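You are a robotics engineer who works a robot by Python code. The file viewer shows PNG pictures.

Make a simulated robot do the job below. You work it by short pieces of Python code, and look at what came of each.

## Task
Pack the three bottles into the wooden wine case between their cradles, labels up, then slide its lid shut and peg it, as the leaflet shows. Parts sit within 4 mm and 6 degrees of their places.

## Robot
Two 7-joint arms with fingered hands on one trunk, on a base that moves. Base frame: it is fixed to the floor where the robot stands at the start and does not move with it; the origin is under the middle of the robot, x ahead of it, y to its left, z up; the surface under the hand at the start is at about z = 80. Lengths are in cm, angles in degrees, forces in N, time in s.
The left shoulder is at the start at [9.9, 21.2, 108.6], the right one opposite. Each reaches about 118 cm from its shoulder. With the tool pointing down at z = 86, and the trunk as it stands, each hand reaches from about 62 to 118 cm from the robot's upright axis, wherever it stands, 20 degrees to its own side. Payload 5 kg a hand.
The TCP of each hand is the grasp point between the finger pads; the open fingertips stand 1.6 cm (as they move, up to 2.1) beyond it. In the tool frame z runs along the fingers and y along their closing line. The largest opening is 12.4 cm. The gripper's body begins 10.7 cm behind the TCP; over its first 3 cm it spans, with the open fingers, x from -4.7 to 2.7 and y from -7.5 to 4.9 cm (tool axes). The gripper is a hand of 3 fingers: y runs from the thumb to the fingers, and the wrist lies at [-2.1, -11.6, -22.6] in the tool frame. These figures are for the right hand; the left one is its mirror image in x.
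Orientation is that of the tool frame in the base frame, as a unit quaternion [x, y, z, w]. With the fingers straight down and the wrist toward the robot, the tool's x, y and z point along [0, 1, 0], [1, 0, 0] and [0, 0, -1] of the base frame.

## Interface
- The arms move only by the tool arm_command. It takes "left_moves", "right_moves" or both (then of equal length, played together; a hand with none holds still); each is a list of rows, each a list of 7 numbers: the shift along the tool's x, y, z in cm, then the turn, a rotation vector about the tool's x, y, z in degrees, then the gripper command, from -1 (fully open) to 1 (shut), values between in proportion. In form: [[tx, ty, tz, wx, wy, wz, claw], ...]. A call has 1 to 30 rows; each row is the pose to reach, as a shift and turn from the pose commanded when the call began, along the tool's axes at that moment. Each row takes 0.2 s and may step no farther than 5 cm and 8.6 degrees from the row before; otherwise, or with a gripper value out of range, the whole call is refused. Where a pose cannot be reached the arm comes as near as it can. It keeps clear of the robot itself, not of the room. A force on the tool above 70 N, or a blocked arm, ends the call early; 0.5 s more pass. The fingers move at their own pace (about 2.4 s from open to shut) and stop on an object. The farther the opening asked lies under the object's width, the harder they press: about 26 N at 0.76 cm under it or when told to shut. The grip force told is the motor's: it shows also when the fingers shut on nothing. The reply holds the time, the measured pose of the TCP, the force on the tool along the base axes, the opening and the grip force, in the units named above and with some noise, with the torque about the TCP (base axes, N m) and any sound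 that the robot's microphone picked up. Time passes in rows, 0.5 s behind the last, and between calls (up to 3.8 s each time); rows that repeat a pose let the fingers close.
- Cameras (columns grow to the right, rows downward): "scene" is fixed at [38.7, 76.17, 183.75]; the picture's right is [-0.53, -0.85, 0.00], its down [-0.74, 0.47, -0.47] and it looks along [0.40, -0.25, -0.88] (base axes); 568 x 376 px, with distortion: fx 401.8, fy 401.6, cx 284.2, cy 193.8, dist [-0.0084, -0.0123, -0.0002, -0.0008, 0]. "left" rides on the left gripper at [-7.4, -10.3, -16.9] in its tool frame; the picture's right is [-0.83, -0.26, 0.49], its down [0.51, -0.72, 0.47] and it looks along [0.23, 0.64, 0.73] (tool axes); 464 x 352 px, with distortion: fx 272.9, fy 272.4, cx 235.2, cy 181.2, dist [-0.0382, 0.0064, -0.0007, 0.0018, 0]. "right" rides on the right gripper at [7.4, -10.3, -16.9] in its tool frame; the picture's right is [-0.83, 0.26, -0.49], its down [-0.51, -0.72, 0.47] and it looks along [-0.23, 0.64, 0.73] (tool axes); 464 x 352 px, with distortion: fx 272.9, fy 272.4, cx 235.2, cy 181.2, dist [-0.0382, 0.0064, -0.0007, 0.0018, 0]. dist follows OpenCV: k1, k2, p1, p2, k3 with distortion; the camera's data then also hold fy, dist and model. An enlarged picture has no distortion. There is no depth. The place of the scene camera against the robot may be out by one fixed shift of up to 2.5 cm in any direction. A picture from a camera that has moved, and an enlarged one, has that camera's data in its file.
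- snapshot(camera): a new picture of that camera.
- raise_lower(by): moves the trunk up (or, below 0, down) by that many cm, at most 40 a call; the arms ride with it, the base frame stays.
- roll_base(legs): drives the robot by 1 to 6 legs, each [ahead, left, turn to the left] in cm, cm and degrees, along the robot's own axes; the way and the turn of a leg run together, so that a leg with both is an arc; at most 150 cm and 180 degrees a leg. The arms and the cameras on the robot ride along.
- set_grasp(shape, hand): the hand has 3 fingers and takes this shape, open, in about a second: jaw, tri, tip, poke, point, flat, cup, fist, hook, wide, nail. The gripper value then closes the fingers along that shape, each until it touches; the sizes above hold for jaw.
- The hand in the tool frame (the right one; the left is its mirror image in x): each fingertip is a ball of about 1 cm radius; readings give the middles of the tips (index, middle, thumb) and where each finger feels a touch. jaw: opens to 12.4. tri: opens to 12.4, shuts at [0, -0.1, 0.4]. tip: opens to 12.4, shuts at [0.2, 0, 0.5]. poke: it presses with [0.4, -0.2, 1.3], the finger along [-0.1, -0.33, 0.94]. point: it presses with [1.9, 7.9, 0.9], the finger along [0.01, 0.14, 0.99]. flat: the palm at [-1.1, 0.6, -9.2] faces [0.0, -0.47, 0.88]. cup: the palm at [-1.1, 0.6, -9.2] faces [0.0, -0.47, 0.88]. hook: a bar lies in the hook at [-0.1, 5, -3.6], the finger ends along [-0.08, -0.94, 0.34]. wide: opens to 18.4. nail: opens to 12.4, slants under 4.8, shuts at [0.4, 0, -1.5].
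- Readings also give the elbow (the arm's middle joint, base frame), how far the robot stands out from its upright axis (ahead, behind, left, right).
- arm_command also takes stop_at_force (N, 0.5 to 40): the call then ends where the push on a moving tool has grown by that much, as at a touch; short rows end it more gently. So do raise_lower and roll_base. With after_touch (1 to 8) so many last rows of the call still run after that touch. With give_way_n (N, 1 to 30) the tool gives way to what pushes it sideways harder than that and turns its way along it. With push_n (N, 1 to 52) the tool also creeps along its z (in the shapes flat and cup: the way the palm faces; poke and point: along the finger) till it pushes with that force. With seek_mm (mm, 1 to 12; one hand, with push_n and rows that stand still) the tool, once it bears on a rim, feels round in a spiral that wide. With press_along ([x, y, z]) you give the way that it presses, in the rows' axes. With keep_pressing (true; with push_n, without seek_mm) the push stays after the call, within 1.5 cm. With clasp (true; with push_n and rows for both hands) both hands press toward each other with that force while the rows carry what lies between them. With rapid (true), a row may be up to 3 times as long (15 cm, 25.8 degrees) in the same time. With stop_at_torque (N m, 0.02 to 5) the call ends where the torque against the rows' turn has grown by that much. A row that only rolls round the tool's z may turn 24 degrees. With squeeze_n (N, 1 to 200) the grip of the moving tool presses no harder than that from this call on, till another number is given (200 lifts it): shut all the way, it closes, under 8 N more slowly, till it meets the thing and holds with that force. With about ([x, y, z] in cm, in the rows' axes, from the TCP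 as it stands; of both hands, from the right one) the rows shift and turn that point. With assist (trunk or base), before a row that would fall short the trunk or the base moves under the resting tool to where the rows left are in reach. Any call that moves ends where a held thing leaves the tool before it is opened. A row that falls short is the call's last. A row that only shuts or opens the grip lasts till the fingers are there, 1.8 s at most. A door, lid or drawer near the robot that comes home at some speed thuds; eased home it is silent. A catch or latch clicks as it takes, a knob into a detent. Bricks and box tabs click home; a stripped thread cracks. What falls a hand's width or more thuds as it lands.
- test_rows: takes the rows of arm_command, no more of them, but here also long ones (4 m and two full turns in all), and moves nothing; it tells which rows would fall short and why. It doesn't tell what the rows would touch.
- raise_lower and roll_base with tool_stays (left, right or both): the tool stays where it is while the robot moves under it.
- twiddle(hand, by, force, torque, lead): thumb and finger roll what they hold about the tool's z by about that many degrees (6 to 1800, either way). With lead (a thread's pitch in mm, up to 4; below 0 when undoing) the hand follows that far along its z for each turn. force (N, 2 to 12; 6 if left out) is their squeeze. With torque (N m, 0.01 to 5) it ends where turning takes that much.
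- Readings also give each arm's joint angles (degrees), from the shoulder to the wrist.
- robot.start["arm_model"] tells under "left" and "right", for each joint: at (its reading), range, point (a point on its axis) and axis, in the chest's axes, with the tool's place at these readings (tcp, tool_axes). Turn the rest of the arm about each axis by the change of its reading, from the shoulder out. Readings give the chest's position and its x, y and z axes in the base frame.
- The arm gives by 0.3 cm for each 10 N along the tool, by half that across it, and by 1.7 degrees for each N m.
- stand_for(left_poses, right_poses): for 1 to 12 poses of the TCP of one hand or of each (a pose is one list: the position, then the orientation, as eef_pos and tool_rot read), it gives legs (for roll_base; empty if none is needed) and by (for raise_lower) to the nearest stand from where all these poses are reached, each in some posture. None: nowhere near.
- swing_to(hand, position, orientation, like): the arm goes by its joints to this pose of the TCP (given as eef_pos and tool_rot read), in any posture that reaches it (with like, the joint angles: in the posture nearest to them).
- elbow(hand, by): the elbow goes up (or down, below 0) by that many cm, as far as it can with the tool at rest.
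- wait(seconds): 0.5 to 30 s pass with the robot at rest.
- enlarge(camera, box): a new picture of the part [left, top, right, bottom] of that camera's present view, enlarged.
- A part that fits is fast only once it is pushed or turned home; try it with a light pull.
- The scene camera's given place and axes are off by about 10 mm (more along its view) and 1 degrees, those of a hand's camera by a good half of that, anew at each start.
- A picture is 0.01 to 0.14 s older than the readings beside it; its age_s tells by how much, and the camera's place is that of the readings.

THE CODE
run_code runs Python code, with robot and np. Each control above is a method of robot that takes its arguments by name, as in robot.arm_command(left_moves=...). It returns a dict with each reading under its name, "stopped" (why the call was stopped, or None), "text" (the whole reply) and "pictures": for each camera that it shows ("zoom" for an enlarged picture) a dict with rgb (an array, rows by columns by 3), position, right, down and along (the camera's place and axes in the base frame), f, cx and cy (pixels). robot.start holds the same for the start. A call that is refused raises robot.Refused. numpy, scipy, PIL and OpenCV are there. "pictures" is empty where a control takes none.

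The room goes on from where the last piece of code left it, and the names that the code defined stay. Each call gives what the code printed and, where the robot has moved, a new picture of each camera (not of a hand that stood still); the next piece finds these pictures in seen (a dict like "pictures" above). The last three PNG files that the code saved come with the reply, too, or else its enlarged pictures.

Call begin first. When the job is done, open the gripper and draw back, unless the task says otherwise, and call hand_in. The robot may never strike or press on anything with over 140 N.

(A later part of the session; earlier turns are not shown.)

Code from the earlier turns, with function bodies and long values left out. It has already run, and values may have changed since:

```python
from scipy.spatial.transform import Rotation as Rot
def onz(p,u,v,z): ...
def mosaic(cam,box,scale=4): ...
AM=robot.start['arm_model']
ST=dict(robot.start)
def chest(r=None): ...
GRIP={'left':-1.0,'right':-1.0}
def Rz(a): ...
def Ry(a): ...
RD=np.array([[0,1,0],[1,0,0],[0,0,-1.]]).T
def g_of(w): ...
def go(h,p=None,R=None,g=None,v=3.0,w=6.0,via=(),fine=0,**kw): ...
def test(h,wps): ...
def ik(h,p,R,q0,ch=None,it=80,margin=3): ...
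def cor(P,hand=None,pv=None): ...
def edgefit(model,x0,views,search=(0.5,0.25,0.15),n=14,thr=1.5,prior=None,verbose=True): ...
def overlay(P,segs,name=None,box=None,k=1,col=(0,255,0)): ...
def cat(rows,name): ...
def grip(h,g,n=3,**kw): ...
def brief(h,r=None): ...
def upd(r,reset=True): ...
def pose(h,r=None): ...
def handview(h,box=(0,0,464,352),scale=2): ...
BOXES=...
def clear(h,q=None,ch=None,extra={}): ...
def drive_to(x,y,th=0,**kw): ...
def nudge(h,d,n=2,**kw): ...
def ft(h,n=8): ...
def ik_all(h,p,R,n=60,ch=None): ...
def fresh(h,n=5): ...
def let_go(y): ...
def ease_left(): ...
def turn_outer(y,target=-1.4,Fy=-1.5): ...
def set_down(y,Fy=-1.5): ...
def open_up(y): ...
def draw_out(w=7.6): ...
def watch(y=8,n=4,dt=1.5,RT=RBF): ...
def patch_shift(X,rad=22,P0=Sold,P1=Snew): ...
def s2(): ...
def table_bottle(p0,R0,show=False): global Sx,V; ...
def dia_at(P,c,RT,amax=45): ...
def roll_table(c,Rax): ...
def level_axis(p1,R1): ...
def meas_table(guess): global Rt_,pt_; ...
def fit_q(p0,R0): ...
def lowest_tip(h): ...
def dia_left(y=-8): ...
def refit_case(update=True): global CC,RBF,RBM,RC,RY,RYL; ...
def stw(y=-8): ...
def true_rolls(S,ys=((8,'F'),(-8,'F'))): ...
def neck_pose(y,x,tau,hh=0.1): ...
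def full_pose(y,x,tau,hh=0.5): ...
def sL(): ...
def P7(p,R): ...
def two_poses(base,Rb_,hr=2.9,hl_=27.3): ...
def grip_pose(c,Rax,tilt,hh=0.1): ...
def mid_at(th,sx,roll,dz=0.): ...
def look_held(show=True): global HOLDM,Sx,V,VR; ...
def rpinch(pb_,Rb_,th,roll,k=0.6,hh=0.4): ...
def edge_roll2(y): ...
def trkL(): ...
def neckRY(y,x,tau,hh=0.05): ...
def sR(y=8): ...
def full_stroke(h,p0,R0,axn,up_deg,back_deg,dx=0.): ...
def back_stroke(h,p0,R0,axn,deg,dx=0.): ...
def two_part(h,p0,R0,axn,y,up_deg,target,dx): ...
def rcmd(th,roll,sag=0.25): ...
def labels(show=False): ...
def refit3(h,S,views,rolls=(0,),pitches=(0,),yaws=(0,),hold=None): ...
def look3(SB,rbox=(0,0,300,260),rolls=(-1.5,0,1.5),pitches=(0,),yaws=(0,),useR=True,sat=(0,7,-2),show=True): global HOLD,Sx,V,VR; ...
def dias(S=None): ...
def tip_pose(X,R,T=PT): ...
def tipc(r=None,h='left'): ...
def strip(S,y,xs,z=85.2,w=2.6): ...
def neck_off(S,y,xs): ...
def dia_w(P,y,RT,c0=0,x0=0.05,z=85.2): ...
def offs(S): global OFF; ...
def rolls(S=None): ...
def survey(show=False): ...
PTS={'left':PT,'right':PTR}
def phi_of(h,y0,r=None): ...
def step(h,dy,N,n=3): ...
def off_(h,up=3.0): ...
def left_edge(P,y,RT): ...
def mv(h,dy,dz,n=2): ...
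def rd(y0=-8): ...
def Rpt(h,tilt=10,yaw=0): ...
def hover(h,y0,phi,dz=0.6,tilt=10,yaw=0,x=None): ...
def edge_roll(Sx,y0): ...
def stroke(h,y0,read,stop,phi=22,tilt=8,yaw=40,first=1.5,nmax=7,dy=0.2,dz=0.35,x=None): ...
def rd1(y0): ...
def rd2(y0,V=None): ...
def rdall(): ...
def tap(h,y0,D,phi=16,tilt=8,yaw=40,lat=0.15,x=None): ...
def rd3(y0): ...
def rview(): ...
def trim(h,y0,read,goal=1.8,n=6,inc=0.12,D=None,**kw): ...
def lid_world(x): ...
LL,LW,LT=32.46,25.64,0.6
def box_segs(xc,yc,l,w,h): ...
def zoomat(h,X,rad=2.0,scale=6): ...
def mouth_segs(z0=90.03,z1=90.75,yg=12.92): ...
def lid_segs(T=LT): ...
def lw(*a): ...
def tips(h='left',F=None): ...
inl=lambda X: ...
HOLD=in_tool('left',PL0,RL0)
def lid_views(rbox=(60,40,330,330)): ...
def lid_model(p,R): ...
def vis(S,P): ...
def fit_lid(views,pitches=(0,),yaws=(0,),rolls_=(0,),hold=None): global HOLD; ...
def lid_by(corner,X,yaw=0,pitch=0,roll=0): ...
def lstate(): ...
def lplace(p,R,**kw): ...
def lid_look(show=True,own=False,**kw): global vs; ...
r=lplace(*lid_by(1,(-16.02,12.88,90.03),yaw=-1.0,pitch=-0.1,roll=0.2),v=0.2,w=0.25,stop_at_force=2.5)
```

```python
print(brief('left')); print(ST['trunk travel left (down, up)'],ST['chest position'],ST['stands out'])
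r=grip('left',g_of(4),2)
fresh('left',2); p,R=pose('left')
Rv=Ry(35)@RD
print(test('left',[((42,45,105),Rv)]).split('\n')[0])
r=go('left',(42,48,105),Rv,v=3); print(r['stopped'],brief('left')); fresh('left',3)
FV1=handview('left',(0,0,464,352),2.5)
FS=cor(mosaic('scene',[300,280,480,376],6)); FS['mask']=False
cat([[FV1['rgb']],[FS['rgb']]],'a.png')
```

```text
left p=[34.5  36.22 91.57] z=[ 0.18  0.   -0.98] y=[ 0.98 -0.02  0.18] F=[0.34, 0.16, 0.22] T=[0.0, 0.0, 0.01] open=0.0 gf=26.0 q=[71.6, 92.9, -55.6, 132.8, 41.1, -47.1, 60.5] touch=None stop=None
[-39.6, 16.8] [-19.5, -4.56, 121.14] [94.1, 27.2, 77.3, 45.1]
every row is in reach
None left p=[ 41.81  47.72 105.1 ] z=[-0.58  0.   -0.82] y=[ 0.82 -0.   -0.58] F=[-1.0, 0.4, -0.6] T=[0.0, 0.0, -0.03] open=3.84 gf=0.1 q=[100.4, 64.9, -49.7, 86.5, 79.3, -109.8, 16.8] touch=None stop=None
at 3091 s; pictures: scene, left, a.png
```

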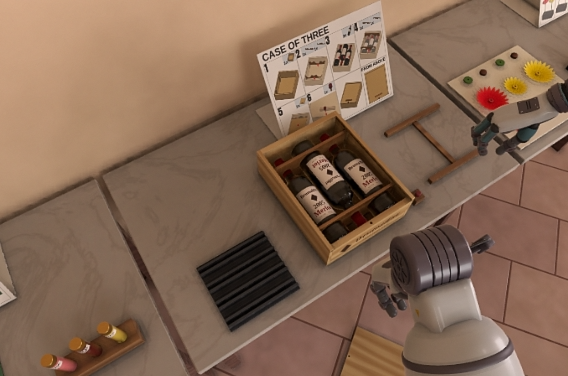

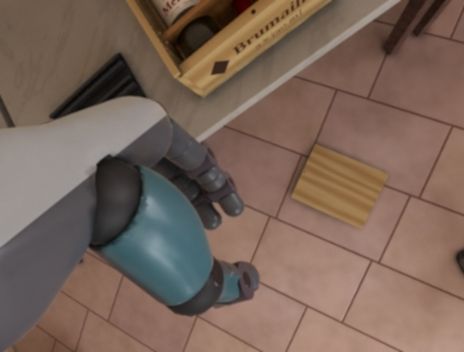

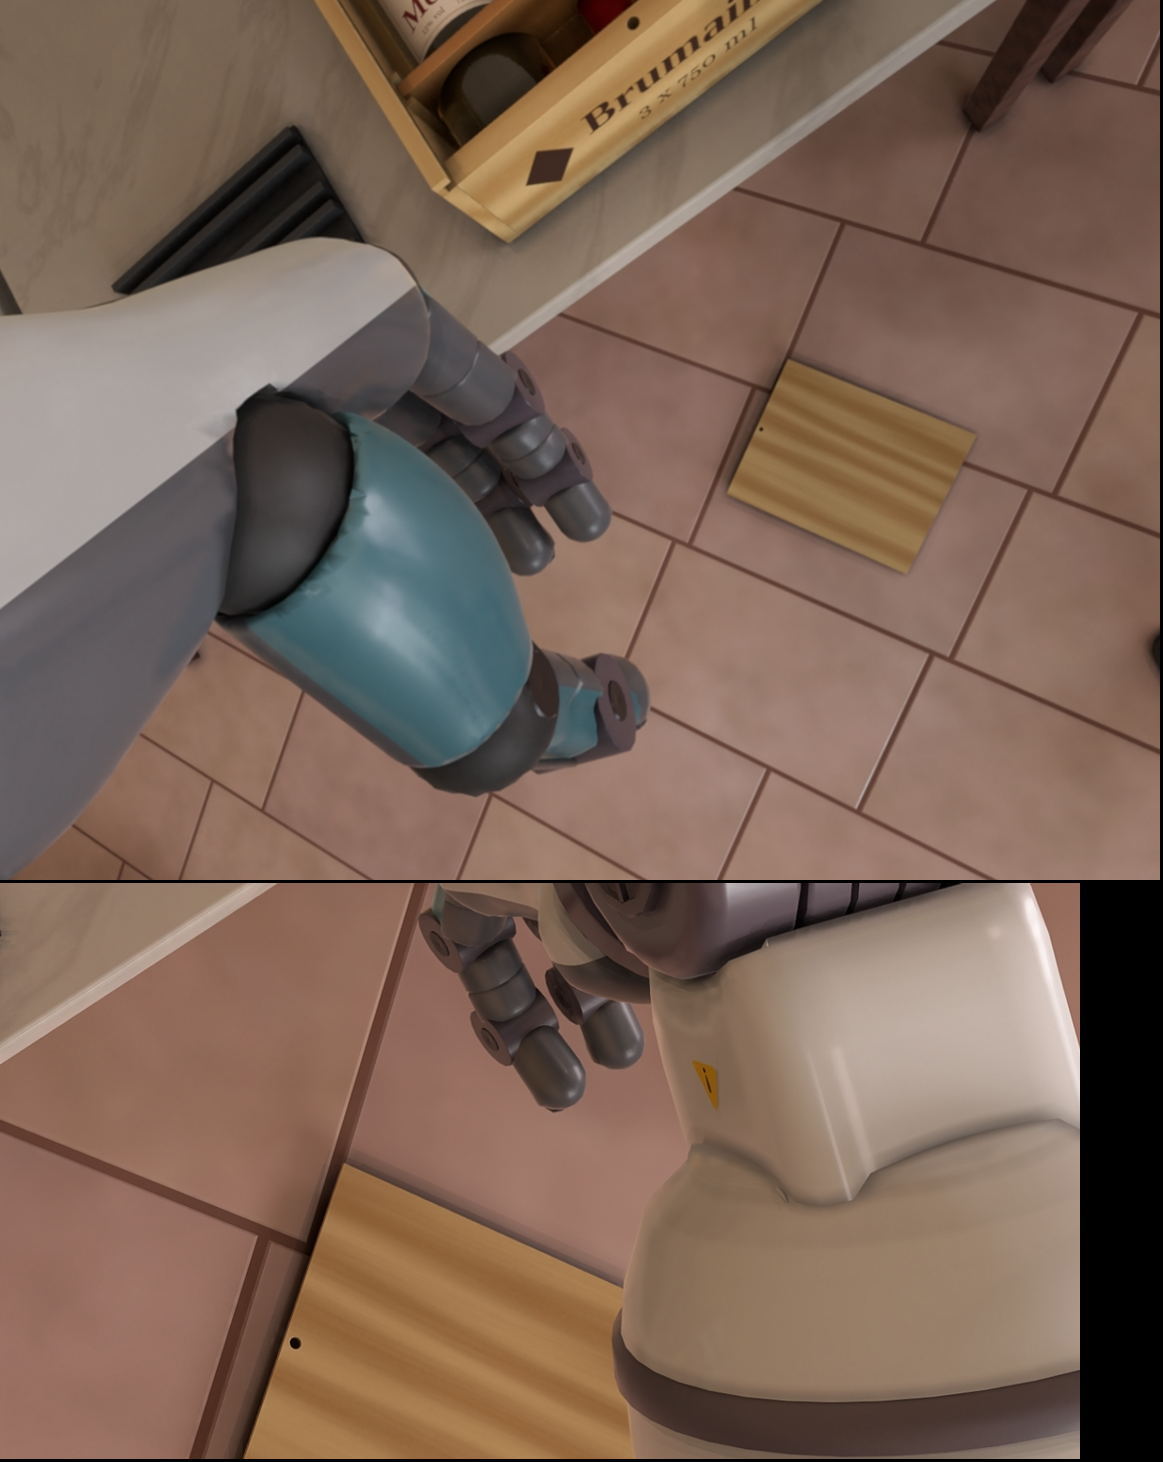

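```python
cs=[onz(FV1,789,359,2.2),onz(FV1,727,494,2.2),onz(FV1,908,574,0.6),onz(FV1,976,435,0.6)]
print(np.round(cs,1),[round(np.linalg.norm(cs[i]-cs[(i+1)%4]),2) for i in range(4)])
print('scene corner',onz(FS,345,1164-883,2.2),'hole',onz(FS,295,1343-883,2.15),onz(FV1,761,429,2.15))
print('leg',onz(FV1,975,125,0),'foot',onz(FV1,1152,652,0))
print(BOXES); print(AM['left']['range'],ST['chest axes'])
```

```text
[[52.4 31.6  2.2]
 [37.9 52.8  2.2]
 [11.1 34.2  0.6]
 [25.7 13.5  0.6]] [np.float64(25.68), np.float64(32.61), np.float64(25.41), np.float64(32.26)]
scene corner [52.43 31.76  2.2 ] hole [44.65 41.92  2.15] [44.59 41.84  2.15]
leg [ 68.84 -12.39   0.  ] foot [-16.37   9.82   0.  ]
{'table': ((58, -120, 70), (122, 200, 80.25)), 'case': ((63.9, 22, 80), (98.1, 48.7, 91.25)), 'rack': ((62, 55.4, 80), (80, 80, 85.3)), 'leaflet': ((107, 0, 80), (120, 38.2, 106.6)), 'wall': ((122.5, -200, 0), (140, 300, 250)), 'smallb': ((69, 95, 80), (79, 118, 91))}
[[-66.0, 170.0], [-23.0, 147.0], [-147.0, 147.0], [2.0, 144.0], [-164.0, 164.0], [-115.0, 115.0], [-172.0, 172.0]] [[0.866, -0.0049, -0.5], [0.0057, 1.0, 0.0], [0.5, -0.0028, 0.866]]
at 3091 s; pictures: none, as the robot has not moved
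```

```python
def Rfrom(z,y):
    z=np.array(z,float); z/=np.linalg.norm(z); y=np.array(y,float); y-=z*(y@z); y/=np.linalg.norm(y); return np.c_[np.cross(y,z),y,z]
cp,cR=chest(); b=ST['robot x, y, heading']; rel=(Rz(-b[2])@(cp-[b[0],b[1],0]),Rz(-b[2])@cR)
def chest_at(x,y,th,rel=rel): return np.array([x,y,0])+Rz(th)@rel[0],Rz(th)@rel[1]
lim=np.array(AM['right']['range'])
def best(h,p,R,ch,n=25):
    sols=ik_all(h,np.array(p,float),R,n,ch)
    if not sols: return None
    lim=np.array(AM[h]['range']); mg=lambda q:np.minimum(q-lim[:,0],lim[:,1]-q).min()
    e,q=max(sols,key=lambda s:mg(s[1])); return len(sols),int(mg(q)),q.round(0).tolist(),e.round(0).tolist(),clear(h,q,ch)
for bx in(-20,):
  ch=chest_at(bx,35,0)
  for typ,yv in(('i',(0,0,1)),('ii',(0,0,-1))):
    for be in(45,65,90):
        for x in(47.6,58):
            R=Rfrom((np.cos(np.radians(be)),np.sin(np.radians(be)),0),yv)
            print(bx,typ,be,x,best('right',(x,26,90.3),R,ch))
```

```text
-20 i 45 47.6 (16, 38, [69.0, 54.0, -79.0, 106.0, 62.0, 59.0, -12.0], [8.0, -23.0, 97.0], {})
-20 i 45 58 (13, 52, [49.0, 34.0, -36.0, 92.0, 20.0, 41.0, 24.0], [4.0, -12.0, 82.0], {'table': (6.5, 'wrist')})
-20 i 65 47.6 (12, 47, [38.0, 27.0, -17.0, 96.0, -19.0, 53.0, 65.0], [-3.0, -7.0, 78.0], {})
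-20 i 65 58 (12, 53, [55.0, 30.0, -32.0, 80.0, -5.0, 56.0, 57.0], [8.0, -9.0, 83.0], {'table': (1.0, 'wrist')})
-20 i 90 47.6 (13, 40, [61.0, 39.0, -48.0, 81.0, 2.0, 74.0, 65.0], [10.0, -15.0, 88.0], {'table': (2.3, 'fore')})
-20 i 90 58 (16, 30, [65.0, 21.0, -26.0, 59.0, -22.0, 85.0, 81.0], [17.0, -2.0, 85.0], {'table': (-6.0, 'fore'), 'case': (9.6, 'wrist')})
-20 ii 45 47.6 (19, 14, [115.0, 61.0, -111.0, 130.0, 26.0, -30.0, -122.0], [14.0, -27.0, 116.0], {})
-20 ii 45 58 (19, 28, [91.0, 56.0, -78.0, 115.0, -128.0, 35.0, 23.0], [15.0, -24.0, 106.0], {})
-20 ii 65 47.6 (18, 23, [85.0, 64.0, -73.0, 121.0, -97.0, 33.0, -17.0], [9.0, -28.0, 107.0], {})
-20 ii 65 58 (21, 38, [62.0, 41.0, -32.0, 105.0, -102.0, 62.0, -31.0], [11.0, -16.0, 90.0], {})
-20 ii 90 47.6 (17, 37, [69.0, 52.0, -46.0, 106.0, 105.0, -65.0, 124.0], [10.0, -23.0, 97.0], {})
-20 ii 90 58 (17, 50, [84.0, 46.0, -58.0, 89.0, -68.0, 65.0, -65.0], [18.0, -19.0, 101.0], {})
at 3091 s; pictures: none, as the robot has not moved
```

```python
r=go('left',(36,30,102),RD,v=3); print(r['stopped'],brief('left'))
r=go('right',(36,-36,102),RD,via=[((50,-10,105),Rz(30)@RD)],v=3); print(r['stopped'],brief('right'))
r=drive_to(-26,-5,34,stop_at_force=10); assert not r['stopped']
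fresh('left',1); fresh('right',1); print(brief('left')); print(brief('right'))
r=upd(robot.raise_lower(by=-20)); print(r['stopped'],ST['chest position'],ST['chest axes'],ST['stands out'],ST['trunk travel left (down, up)'])
print(ST['left_eef_pos'],ST['right_eef_pos'])
```

```text
None left p=[ 36.12  30.24 102.  ] z=[ 0.01  0.   -1.  ] y=[1.   0.   0.01] F=[0.7, 0.2, -0.4] T=[0.0, 0.01, -0.02] open=3.84 gf=0.1 q=[84.9, 79.1, -45.8, 130.8, 63.0, -76.9, 50.1] touch=None stop=None
None right p=[ 36.   -36.02 102.23] z=[ 0. -0. -1.] y=[1. 0. 0.] F=[-1.1, -0.2, -0.8] T=[0.05, 0.01, -0.01] open=2.17 gf=0.1 q=[125.4, 77.5, -89.3, 131.7, 64.2, -72.3, 57.7] touch=None stop=None
drive None [-26.03, -5.12, 33.6] dt 5.400000000000091
left p=[  6.39  57.93 101.88] z=[ 0.  0. -1.] y=[0.83 0.56 0.01] F=[0.13, -0.27, 0.02] T=[-0.01, 0.0, -0.01] open=3.84 gf=0.0 q=[84.8, 79.1, -45.7, 130.6, 63.2, -76.7, 50.0] touch=None stop=None
right p=[ 43.22   2.97 102.24] z=[-0. -0. -1.] y=[ 0.83  0.56 -0.  ] F=[0.18, 0.11, -0.2] T=[-0.02, -0.02, 0.01] open=2.17 gf=0.0 q=[125.4, 77.3, -89.3, 131.7, 64.3, -72.6, 57.7] touch=None stop=None
None [-17.01, 0.38, 101.79] [[0.6372, 0.4217, -0.6451], [-0.552, 0.8339, 0.0], [0.5379, 0.3561, 0.7641]] [69.1, 30.5, 76.8, 75.9] [-19.7, 36.7]
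[6.42, 58.03, 82.12] [43.29, 2.96, 82.28]
at 3107 s; pictures: scene, right, left
```

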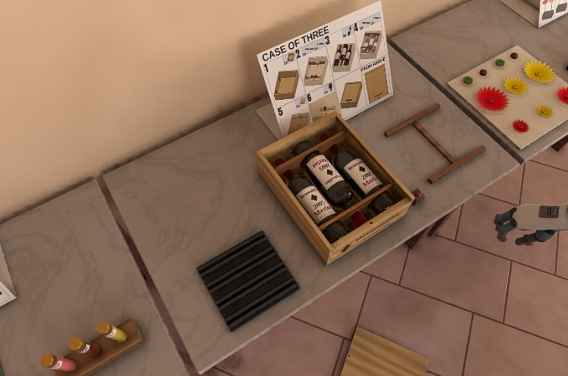

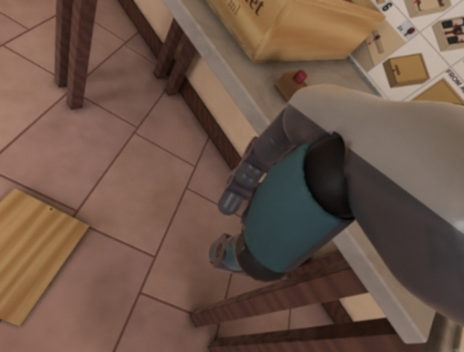

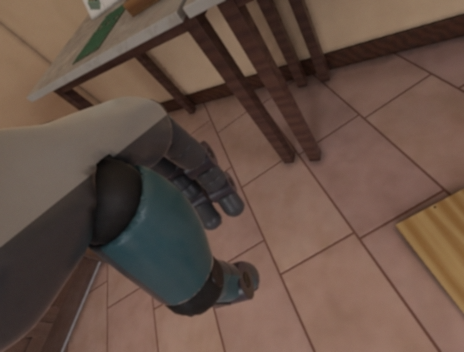

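```python
r=upd(robot.raise_lower(by=-19)); print(r['stopped'],ST['chest position'],ST['chest axes'],ST['stands out'],ST['trunk travel left (down, up)'])
fresh('left',2); fresh('right',2); print(brief('left'),ST['left_elbow']); print(brief('right'),ST['right_elbow'])
BOXES['floor']=((-300,-300,-10),(300,300,0)); BOXES['legR']=((62,-32,0),(74,-8,75)); BOXES['legL']=((62,78,0),(74,102,75))
# lid frame on the floor: origin near edge centre on the print face
xl=np.array([18.4-45.15,23.85-42.2,-1.61]); xl/=np.linalg.norm(xl); yl=np.cross([0,0,-1.],xl); yl/=np.linalg.norm(yl)
RF=np.c_[xl,yl,np.cross(xl,yl)]; PF=np.array([45.15,42.2,1.61]); print(RF.round(3))
fw=lambda *a: PF+RF@np.array(a,float)
print('left edge mid',fw(16,12.82,0),'press point',fw(3.5,-11.3,-0.6))
inw=-yl; up=np.array([0,0,1.])
def Rside(t): # left hand at the left edge, tool z tilted t from vertical toward the lid, thumb below
    t=np.radians(t); return Rfrom(inw*np.sin(t)-up*np.cos(t),inw*np.cos(t)+up*np.sin(t))
ch=chest(); q0=np.array(ST['left_joint angles'])
for t,s,z in((20,-3,12),(40,-3,5),(40,1,5),(45,6,16),(30,12,30),(0,12,40)):
    P_=fw(16,12.82,0)*[1,1,0]+inw*s+[0,0,z]; q,ok=ik('left',P_,Rside(t),q0); print(t,s,z,ok,q.round(0),clear('left',q)); q0=q
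q,ok=ik('right',fw(3.5,-11.3,-0.6),Rz(34)@RD,ST['right_joint angles']); print(ok,q.round(0),clear('right',q))
```

```text
None [-12.49, 3.41, 83.33] [[0.5617, 0.3718, -0.7391], [-0.552, 0.8339, 0.0], [0.6163, 0.408, 0.6736]] [69.2, 29.6, 77.3, 76.4] [-0.7, 55.7]
left p=[ 6.38 58.09 62.91] z=[ 0.01  0.   -1.  ] y=[0.83 0.56 0.01] F=[0.28, -0.15, -0.13] T=[0.01, 0.03, 0.01] open=3.84 gf=0.0 q=[46.0, 80.2, 12.4, 142.3, 63.5, -80.3, 50.5] touch=None stop=None [-46.45, 62.91, 74.09]
right p=[43.31  2.96 63.22] z=[ 0. -0. -1.] y=[0.83 0.56 0.  ] F=[0.04, -0.07, 0.32] T=[0.03, 0.0, 0.03] open=2.17 gf=0.1 q=[73.6, 76.9, -14.1, 143.7, 62.1, -85.8, 54.6] touch=None stop=None [32.86, -47.91, 72.57]
[[-0.82 -0.57  0.04]
 [-0.56  0.82  0.03]
 [-0.05  0.   -1.  ]]
left edge mid [24.72 43.73  0.82] press point [48.63 30.89  2.04]
20 -3 12 True [ 66.  38. -42.  77. 105. -60. -93.] {}
40 -3 5 True [  68.   26.  -36.   45.  122.  -78. -122.] {'floor': (8.4, 'cam')}
40 1 5 True [  68.   24.  -36.   48.  121.  -75. -121.] {'floor': (8.3, 'cam')}
45 6 16 True [  64.   29.  -35.   69.  123.  -69. -108.] {}
30 12 30 True [ 72.  38. -46.  98. 105. -52. -73.] {}
0 12 40 True [ 95.  40. -61. 111.  78. -67. -31.] {}
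True [ 70.  22. -52.  72.   2. -46.  53.] {}
at 3112 s; pictures: scene, right, left
```

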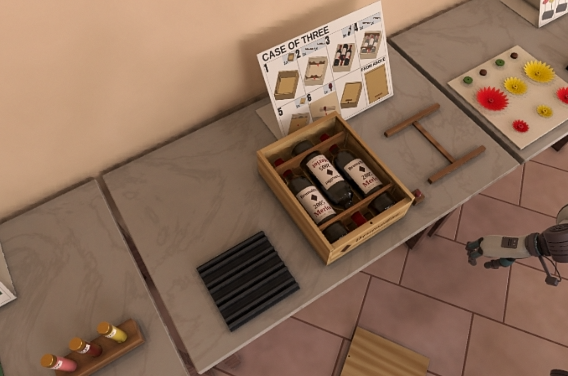

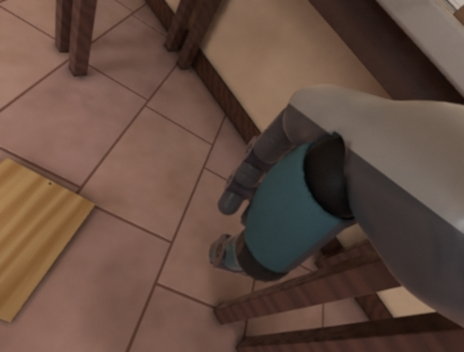

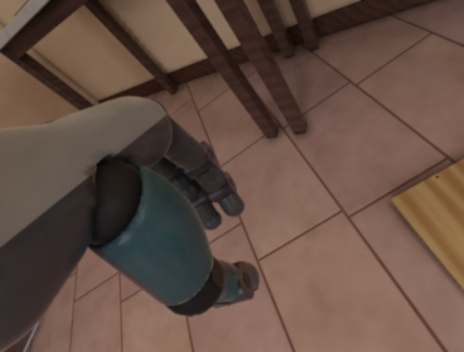

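```python
r=upd(robot.set_grasp(shape='poke',hand='right')); GRIP['right']=-1; PTS['right']=np.array([0.34,0.24,0.42])
E0=fw(16,12.82,0)*[1,1,0]
RPK=Rz(34)@Ry(-15)@RD
fresh('right',1)
r=go('right',*tip_pose(fw(4.5,-11,-0.6)+[0,0,16],RPK,PTS['right']),via=[((42,12,45),Rz(34)@RD)],v=3); print(r['stopped'],brief('right'),clear('right'))
fresh('left',1)
r=go('left',E0+inw*-9+[0,0,16],Rside(15),g=g_of(5),via=[((10,56,40),Rz(-10)@RD)],v=3); print(r['stopped'],brief('left'),clear('left'))
fresh('right',3); fresh('left',3)
VL=handview('left',(0,0,464,352),2); VR=handview('right',(0,0,464,352),2)
cat([[overlay(v,vis(lid_model(PF,RF),v)) for v in(VL,VR)]],'a.png')
```

```text
None right p=[47.66 29.84 18.22] z=[ 0.21  0.15 -0.97] y=[0.8  0.54 0.26] F=[-0.9, 0.1, 0.3] T=[0.04, -0.03, 0.01] open=0.01 gf=0.0 q=[64.2, 31.2, -48.2, 99.9, -10.1, -54.8, 60.3] touch=None stop=None {}
None left p=[19.69 50.93 16.17] z=[ 0.15 -0.22 -0.96] y=[ 0.54 -0.8   0.26] F=[-0.1, 0.0, -0.3] T=[-0.01, -0.01, 0.01] open=4.83 gf=0.1 q=[61.8, 40.2, -30.7, 83.7, 96.1, -67.8, -87.1] touch=None stop=None {}
at 3127 s; pictures: scene, right, left, a.png
```

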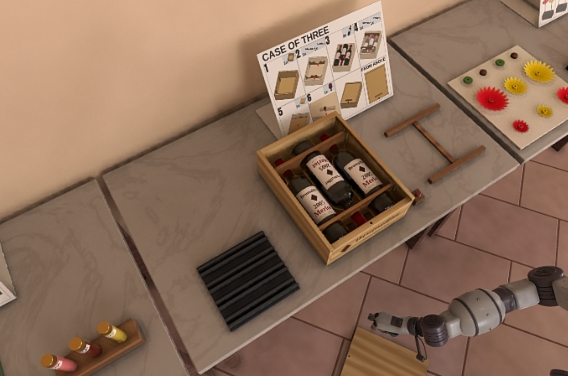

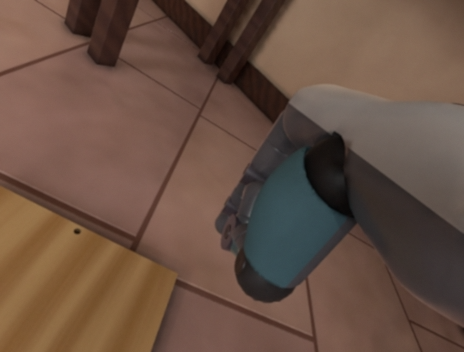

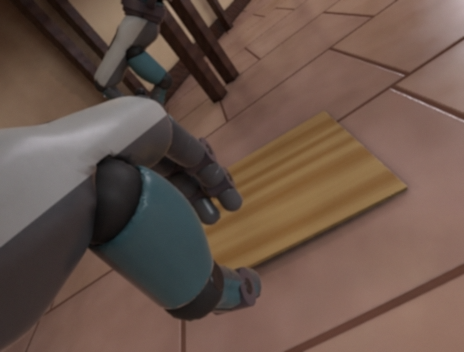

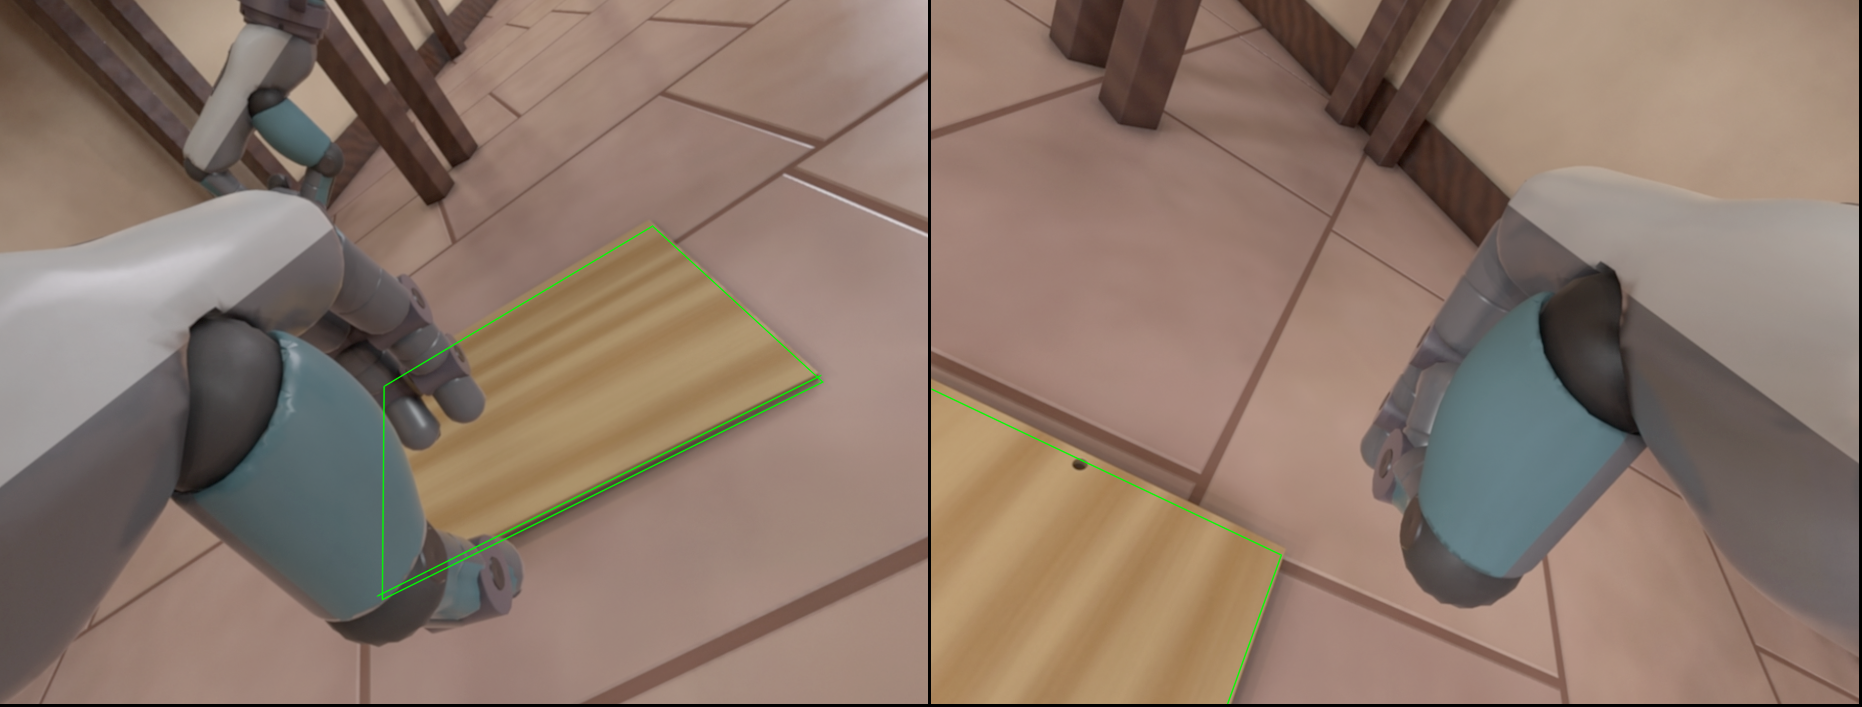

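```python
def lid_model(p,R):
    w=LW/2; f=lambda *a:p+R@np.array(a,float); S=[]; cl=lambda P:R.T@(P['position']-p)
    for z in(0,-LT):
        facing=(lambda P:cl(P)[2]>0) if z==0 else (lambda P:cl(P)[2]<0)
        for x,cond in((0,lambda P:cl(P)[0]<-3),(LL,lambda P:cl(P)[0]>LL+3)):
            for a,b in((-w,0),(0,w)): S.append((f(x,a,z),f(x,b,z),lambda P,c=cond,g=facing:c(P) or g(P)))
        for y,cond in((w,lambda P:cl(P)[1]>w+3),(-w,lambda P:cl(P)[1]<-w-3)):
            for a,b in((0,LL/2),(LL/2,LL)): S.append((f(a,y,z),f(b,y,z),lambda P,c=cond,g=facing:c(P) or g(P)))
    return S
def fit_free(p0,R0,views,search=(0.5,0.25,0.12),prior=(.5,.5,.5,2,2,2)):
    c=p0+R0@[16,0,0]
    def ps(x): Q=Rot.from_rotvec(np.radians(x[3:])).as_matrix(); return c+Q@(p0-c)+x[:3],Q@R0
    x=edgefit(lambda x:lid_model(*ps(x)),np.zeros(6),views,search=search,n=16,prior=list(prior)); return ps(x)
PF,RF=fit_free(PF,RF,[VL,VR],prior=(.5,.5,.05,.1,.1,2)); print(PF,RF.round(3))
X=fw(4.5,-10.8,-0.6)
r=go('right',*tip_pose(X+[0,0,2.5],RPK,PTS['right']),v=2,fine=1); assert not r['stopped']
r=go('right',*tip_pose(X+[0,0,-0.9],RPK,PTS['right']),v=0.4,stop_at_force=8); print(r['stopped'],brief('right'))
fresh('right',1); print(pose('right')[0]+pose('right')[1]@PTS['right'],ft('right',2))
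VL=handview('left',(0,0,464,352),2); VR=handview('right',(0,0,464,352),2)
cat([[overlay(v,vis(lid_model(PF,RF),v)) for v in(VL,VR)]],'a.png')
```

```text
n 108 med 0.14 x [ 0.1  -0.12  0.2   0.03 -0.22 -0.03]
[45.25 42.08  1.86] [[-0.82 -0.56  0.04]
 [-0.56  0.82  0.03]
 [-0.05 -0.   -1.  ]]
STOPPED: stopped in row 11 (right hand): the force on the tool changed by as much as was asked; the commanded pose now lies on the row's line, as far along as the tool got
stopped in row 11 (right hand): the force on the tool changed by as much as was asked; the commanded pose now lies on the row's line, as far along as the tool got right p=[47.74 30.27  2.52] z=[ 0.22  0.15 -0.96] y=[0.8  0.54 0.26] F=[0.8, -0.9, 3.0] T=[0.02, -0.02, -0.04] open=0.01 gf=0.0 q=[61.6, 22.1, -48.0, 76.3, -25.3, -37.6, 69.9] touch=[[0.78, 0.44, 1.47], None, None] stop=stopped in row 11 (right hand): the force on the tool changed by as much as was asked; the commanded pose now lies on the row's line, as far along as the tool got
[47.84 30.71  2.16] (array([1.03, 0.02, 3.08]), array([ 0.03, -0.04, -0.01]))
at 3134 s; pictures: scene, right, a.png
```

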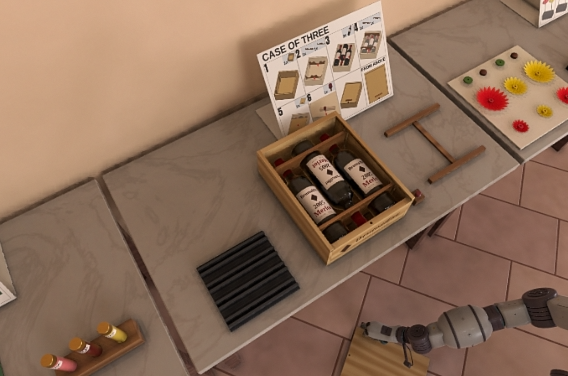

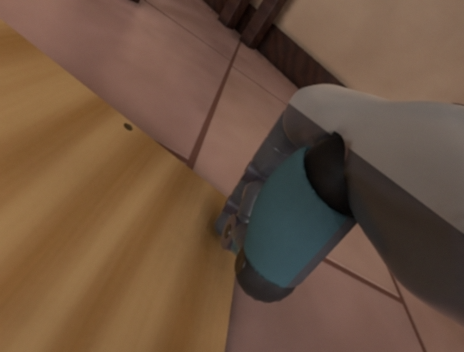

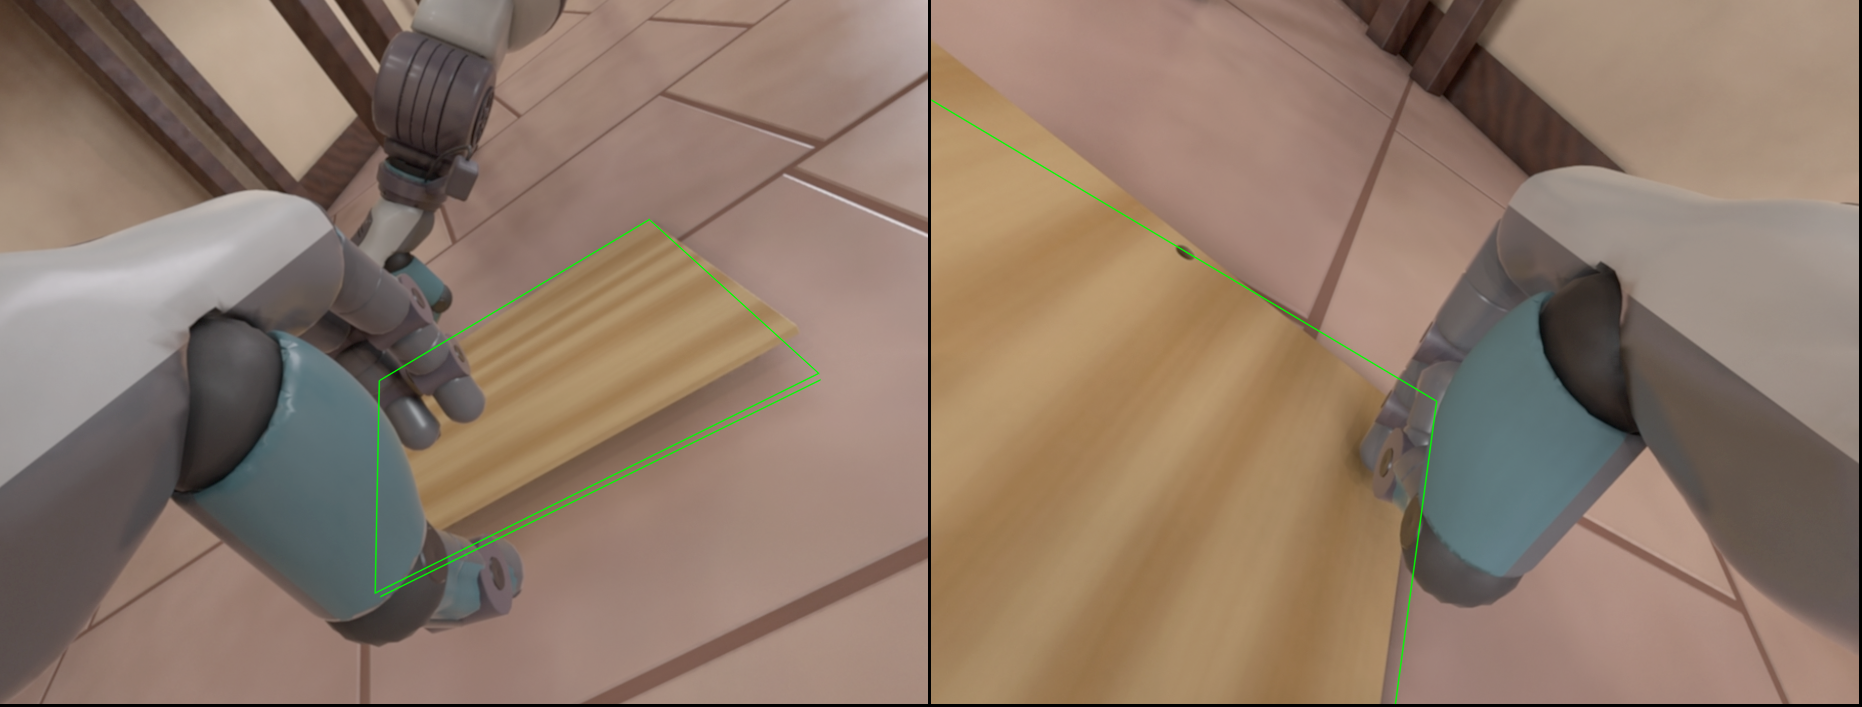

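```python
r=nudge('right',[0,0,-0.15],2); print(ft('right',1))
ax=RF[:,0]*[1,1,0]; ax/=np.linalg.norm(ax); inw=-np.cross([0,0,-1.],ax)
PIVR=fw(16,-12.82,0)*[1,1,0]   # right edge middle on the floor
def lid_tilt(a,piv=None):
    piv=PIVR if piv is None else piv
    a=np.radians(a); y=-inw*np.cos(a)+up*np.sin(a); R=np.c_[ax,y,np.cross(ax,y)]; return piv-R@[16,-12.82,0],R
VL=handview('left',(200,60,464,300),3)
p,R=fit_free(*lid_tilt(9.8),[VL,VR],prior=(.5,.5,.3,1,.3,1)); print(p+R@[16,12.82,0],p+R@[16,-12.82,0],R.round(3))
cat([[overlay(v,vis(lid_model(p,R),v)) for v in(VL,VR)]],'a.png')
PT1,RT1=p,R
```

```text
(array([ 1.83, -0.11,  3.85]), array([0.05, 0.  , 0.  ]))
n 131 med 0.31 x [ 0.08 -0.24 -0.01  0.05 -0.65  0.06]
[25.07 43.07  4.28] [39.43 22.24  0.06] [[-0.82 -0.56 -0.09]
 [-0.57  0.81  0.14]
 [-0.01  0.17 -0.99]]
at 3136 s; pictures: scene, a.png
```

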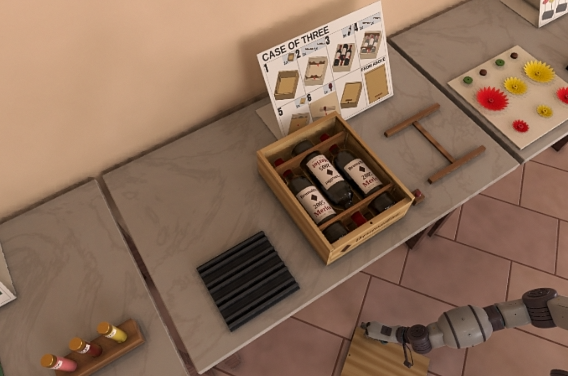

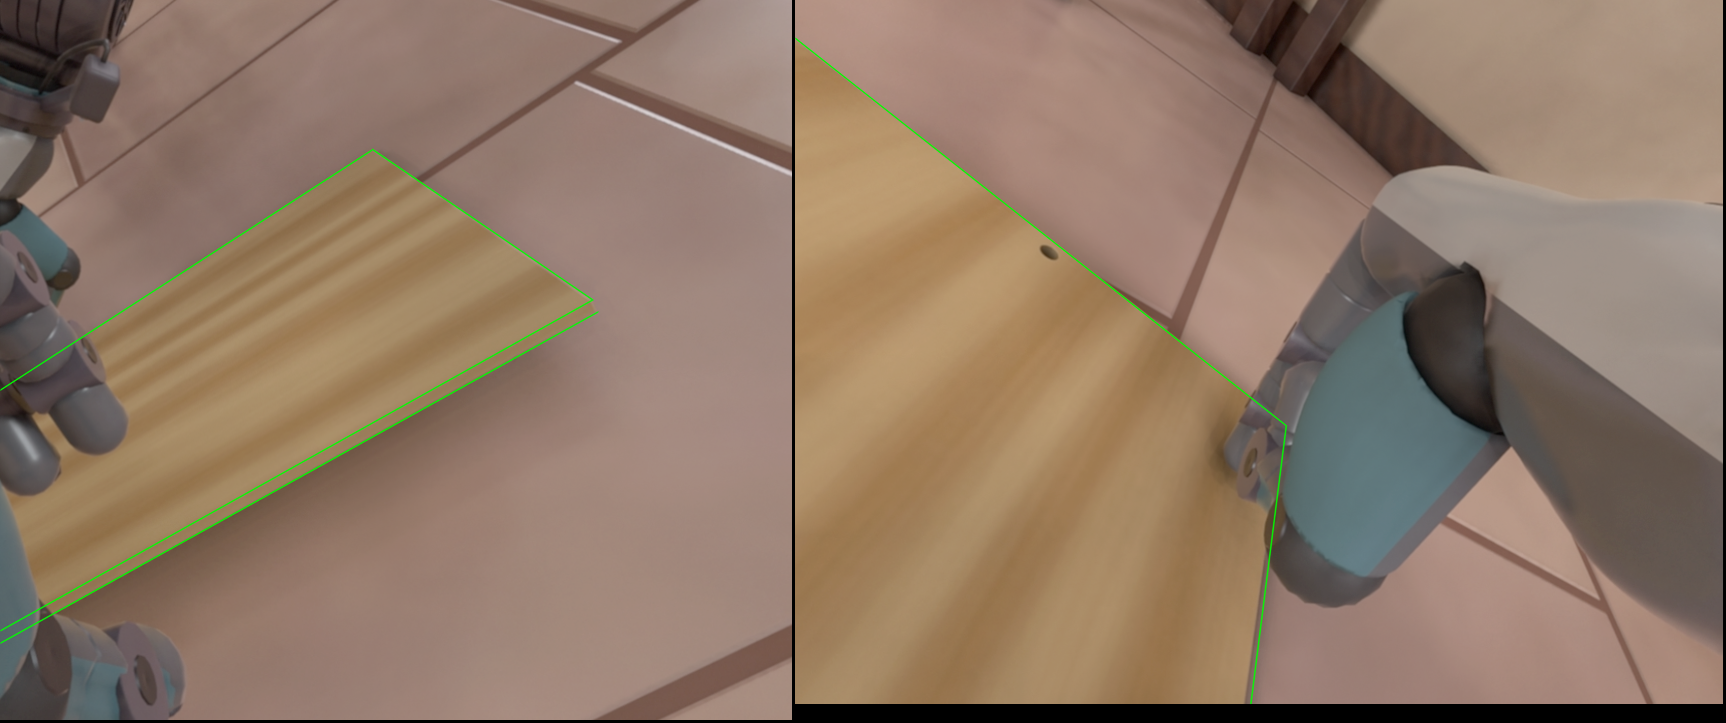

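```python
PIVR=(PT1+RT1@[16,-12.82,0])*[1,1,0]; ax=RT1[:,0]*[1,1,0]; ax/=np.linalg.norm(ax); inw=-np.cross([0,0,-1.],ax)
E0=(PT1+RT1@[16,12.82,0])*[1,1,0]
fresh('left',2); THB=np.array(ST['left_fingertips'][2]); print(THB)
th=lambda s,z,t=45: tip_pose(E0+inw*s+up*z,Rside(t),THB)
print(test('left',[th(-5,8),th(-3,2.3),th(1,2.3)]).split('\n')[0])
r=go('left',*th(-4,6),v=2,w=4); assert not r['stopped']; print(brief('left'),clear('left'))
r=go('left',*th(-2.5,2.4),v=0.6,stop_at_force=4,fine=1); assert not r['stopped']
r=go('left',*th(1.1,2.3),v=0.5,stop_at_force=3); print(r['stopped'],brief('left'),clear('left'))
fresh('left',2); VL=handview('left',(120,100,464,352),3); overlay(VL,vis(lid_model(PT1,RT1),VL),'a.png');
```

```text
[-0.01 -3.6   0.34]
every row is in reach
left p=[24.14 44.71  8.83] z=[ 0.4  -0.58 -0.71] y=[ 0.4  -0.59  0.71] F=[1.2, 0.4, 0.2] T=[0.0, 0.0, -0.03] open=4.83 gf=0.0 q=[64.4, 22.8, -23.6, 50.9, 115.4, -83.0, -117.2] touch=None stop=None {}
None left p=[27.02 40.2   5.05] z=[ 0.4  -0.58 -0.71] y=[ 0.4  -0.58  0.71] F=[0.8, -0.1, -0.4] T=[0.01, 0.0, 0.02] open=4.83 gf=0.0 q=[66.6, 17.7, -26.2, 43.5, 115.0, -80.9, -122.0] touch=None stop=None {'floor': (6.6, 'cam')}
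at 3146 s; pictures: scene, left, a.png
```

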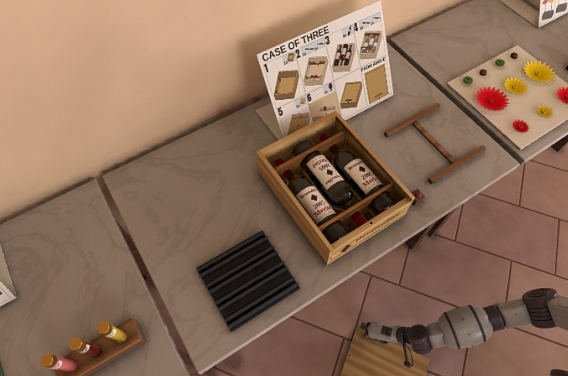

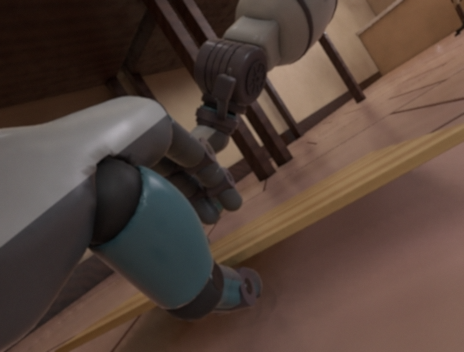

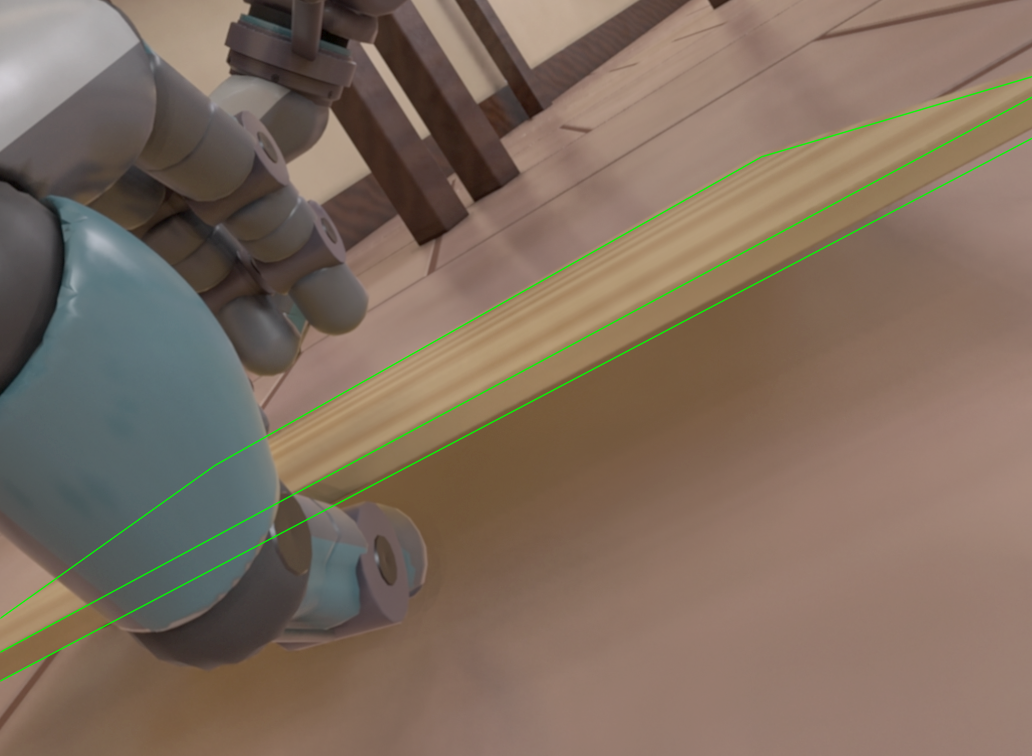

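```python
def th_on(a,d,t=45,gap=0.95):
    p,R=lid_tilt(a); return tip_pose(p+R@[16,12.82-d,gap],Rside(t),THB)
r=go('left',*th_on(12,2.2),v=0.4,stop_at_force=5); print(r['stopped'],brief('left')); assert not r['stopped']
fresh('right',1); p,R=pose('right')
r=go('right',p+[0,0,5],R,v=1); assert not r['stopped']
XS=PIVR+inw*2.6-ax*3
r=go('right',*tip_pose(XS+up*2.6,RPK,PTS['right']),via=[tip_pose(XS+up*6,RPK,PTS['right'])],v=2,fine=1); print(r['stopped'],brief('right'))
fresh('right',2); fresh('left',2)
VL=handview('left',(120,60,464,352),2.5); VR=handview('right',(0,0,464,352),2)
p,R=fit_free(*lid_tilt(13),[VL,VR],prior=(.5,.5,.3,1,.3,1),search=(0.8,0.4,0.2,0.12)); print(p+R@[16,12.82,0],p+R@[16,-12.82,0],np.degrees(np.arcsin(R[2,1])))
cat([[overlay(v,vis(lid_model(p,R),v)) for v in(VL,VR)]],'a.png')
```

```text
None left p=[27.67 39.42  6.76] z=[ 0.4  -0.58 -0.71] y=[ 0.4  -0.58  0.71] F=[-0.3, 1.1, -1.1] T=[-0.04, 0.01, 0.03] open=4.86 gf=0.1 q=[65.1, 18.5, -25.9, 48.9, 114.6, -79.2, -118.5] touch=[None, None, [-0.09, -3.36, -2.57]] stop=None
None right p=[43.28 21.35  2.94] z=[ 0.21  0.15 -0.97] y=[0.8  0.54 0.26] F=[0.4, -0.8, -0.1] T=[0.0, 0.04, -0.02] open=0.01 gf=0.0 q=[52.0, 29.9, -45.5, 88.1, -27.3, -38.6, 72.2] touch=None stop=None
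n 116 med 0.22 x [ 1.21  0.44 -0.42  1.08  0.49  0.63]
[26.41 43.14  5.6 ] [40.73 22.81 -0.67] 14.168788675908061
at 3156 s; pictures: scene, right, left, a.png
```

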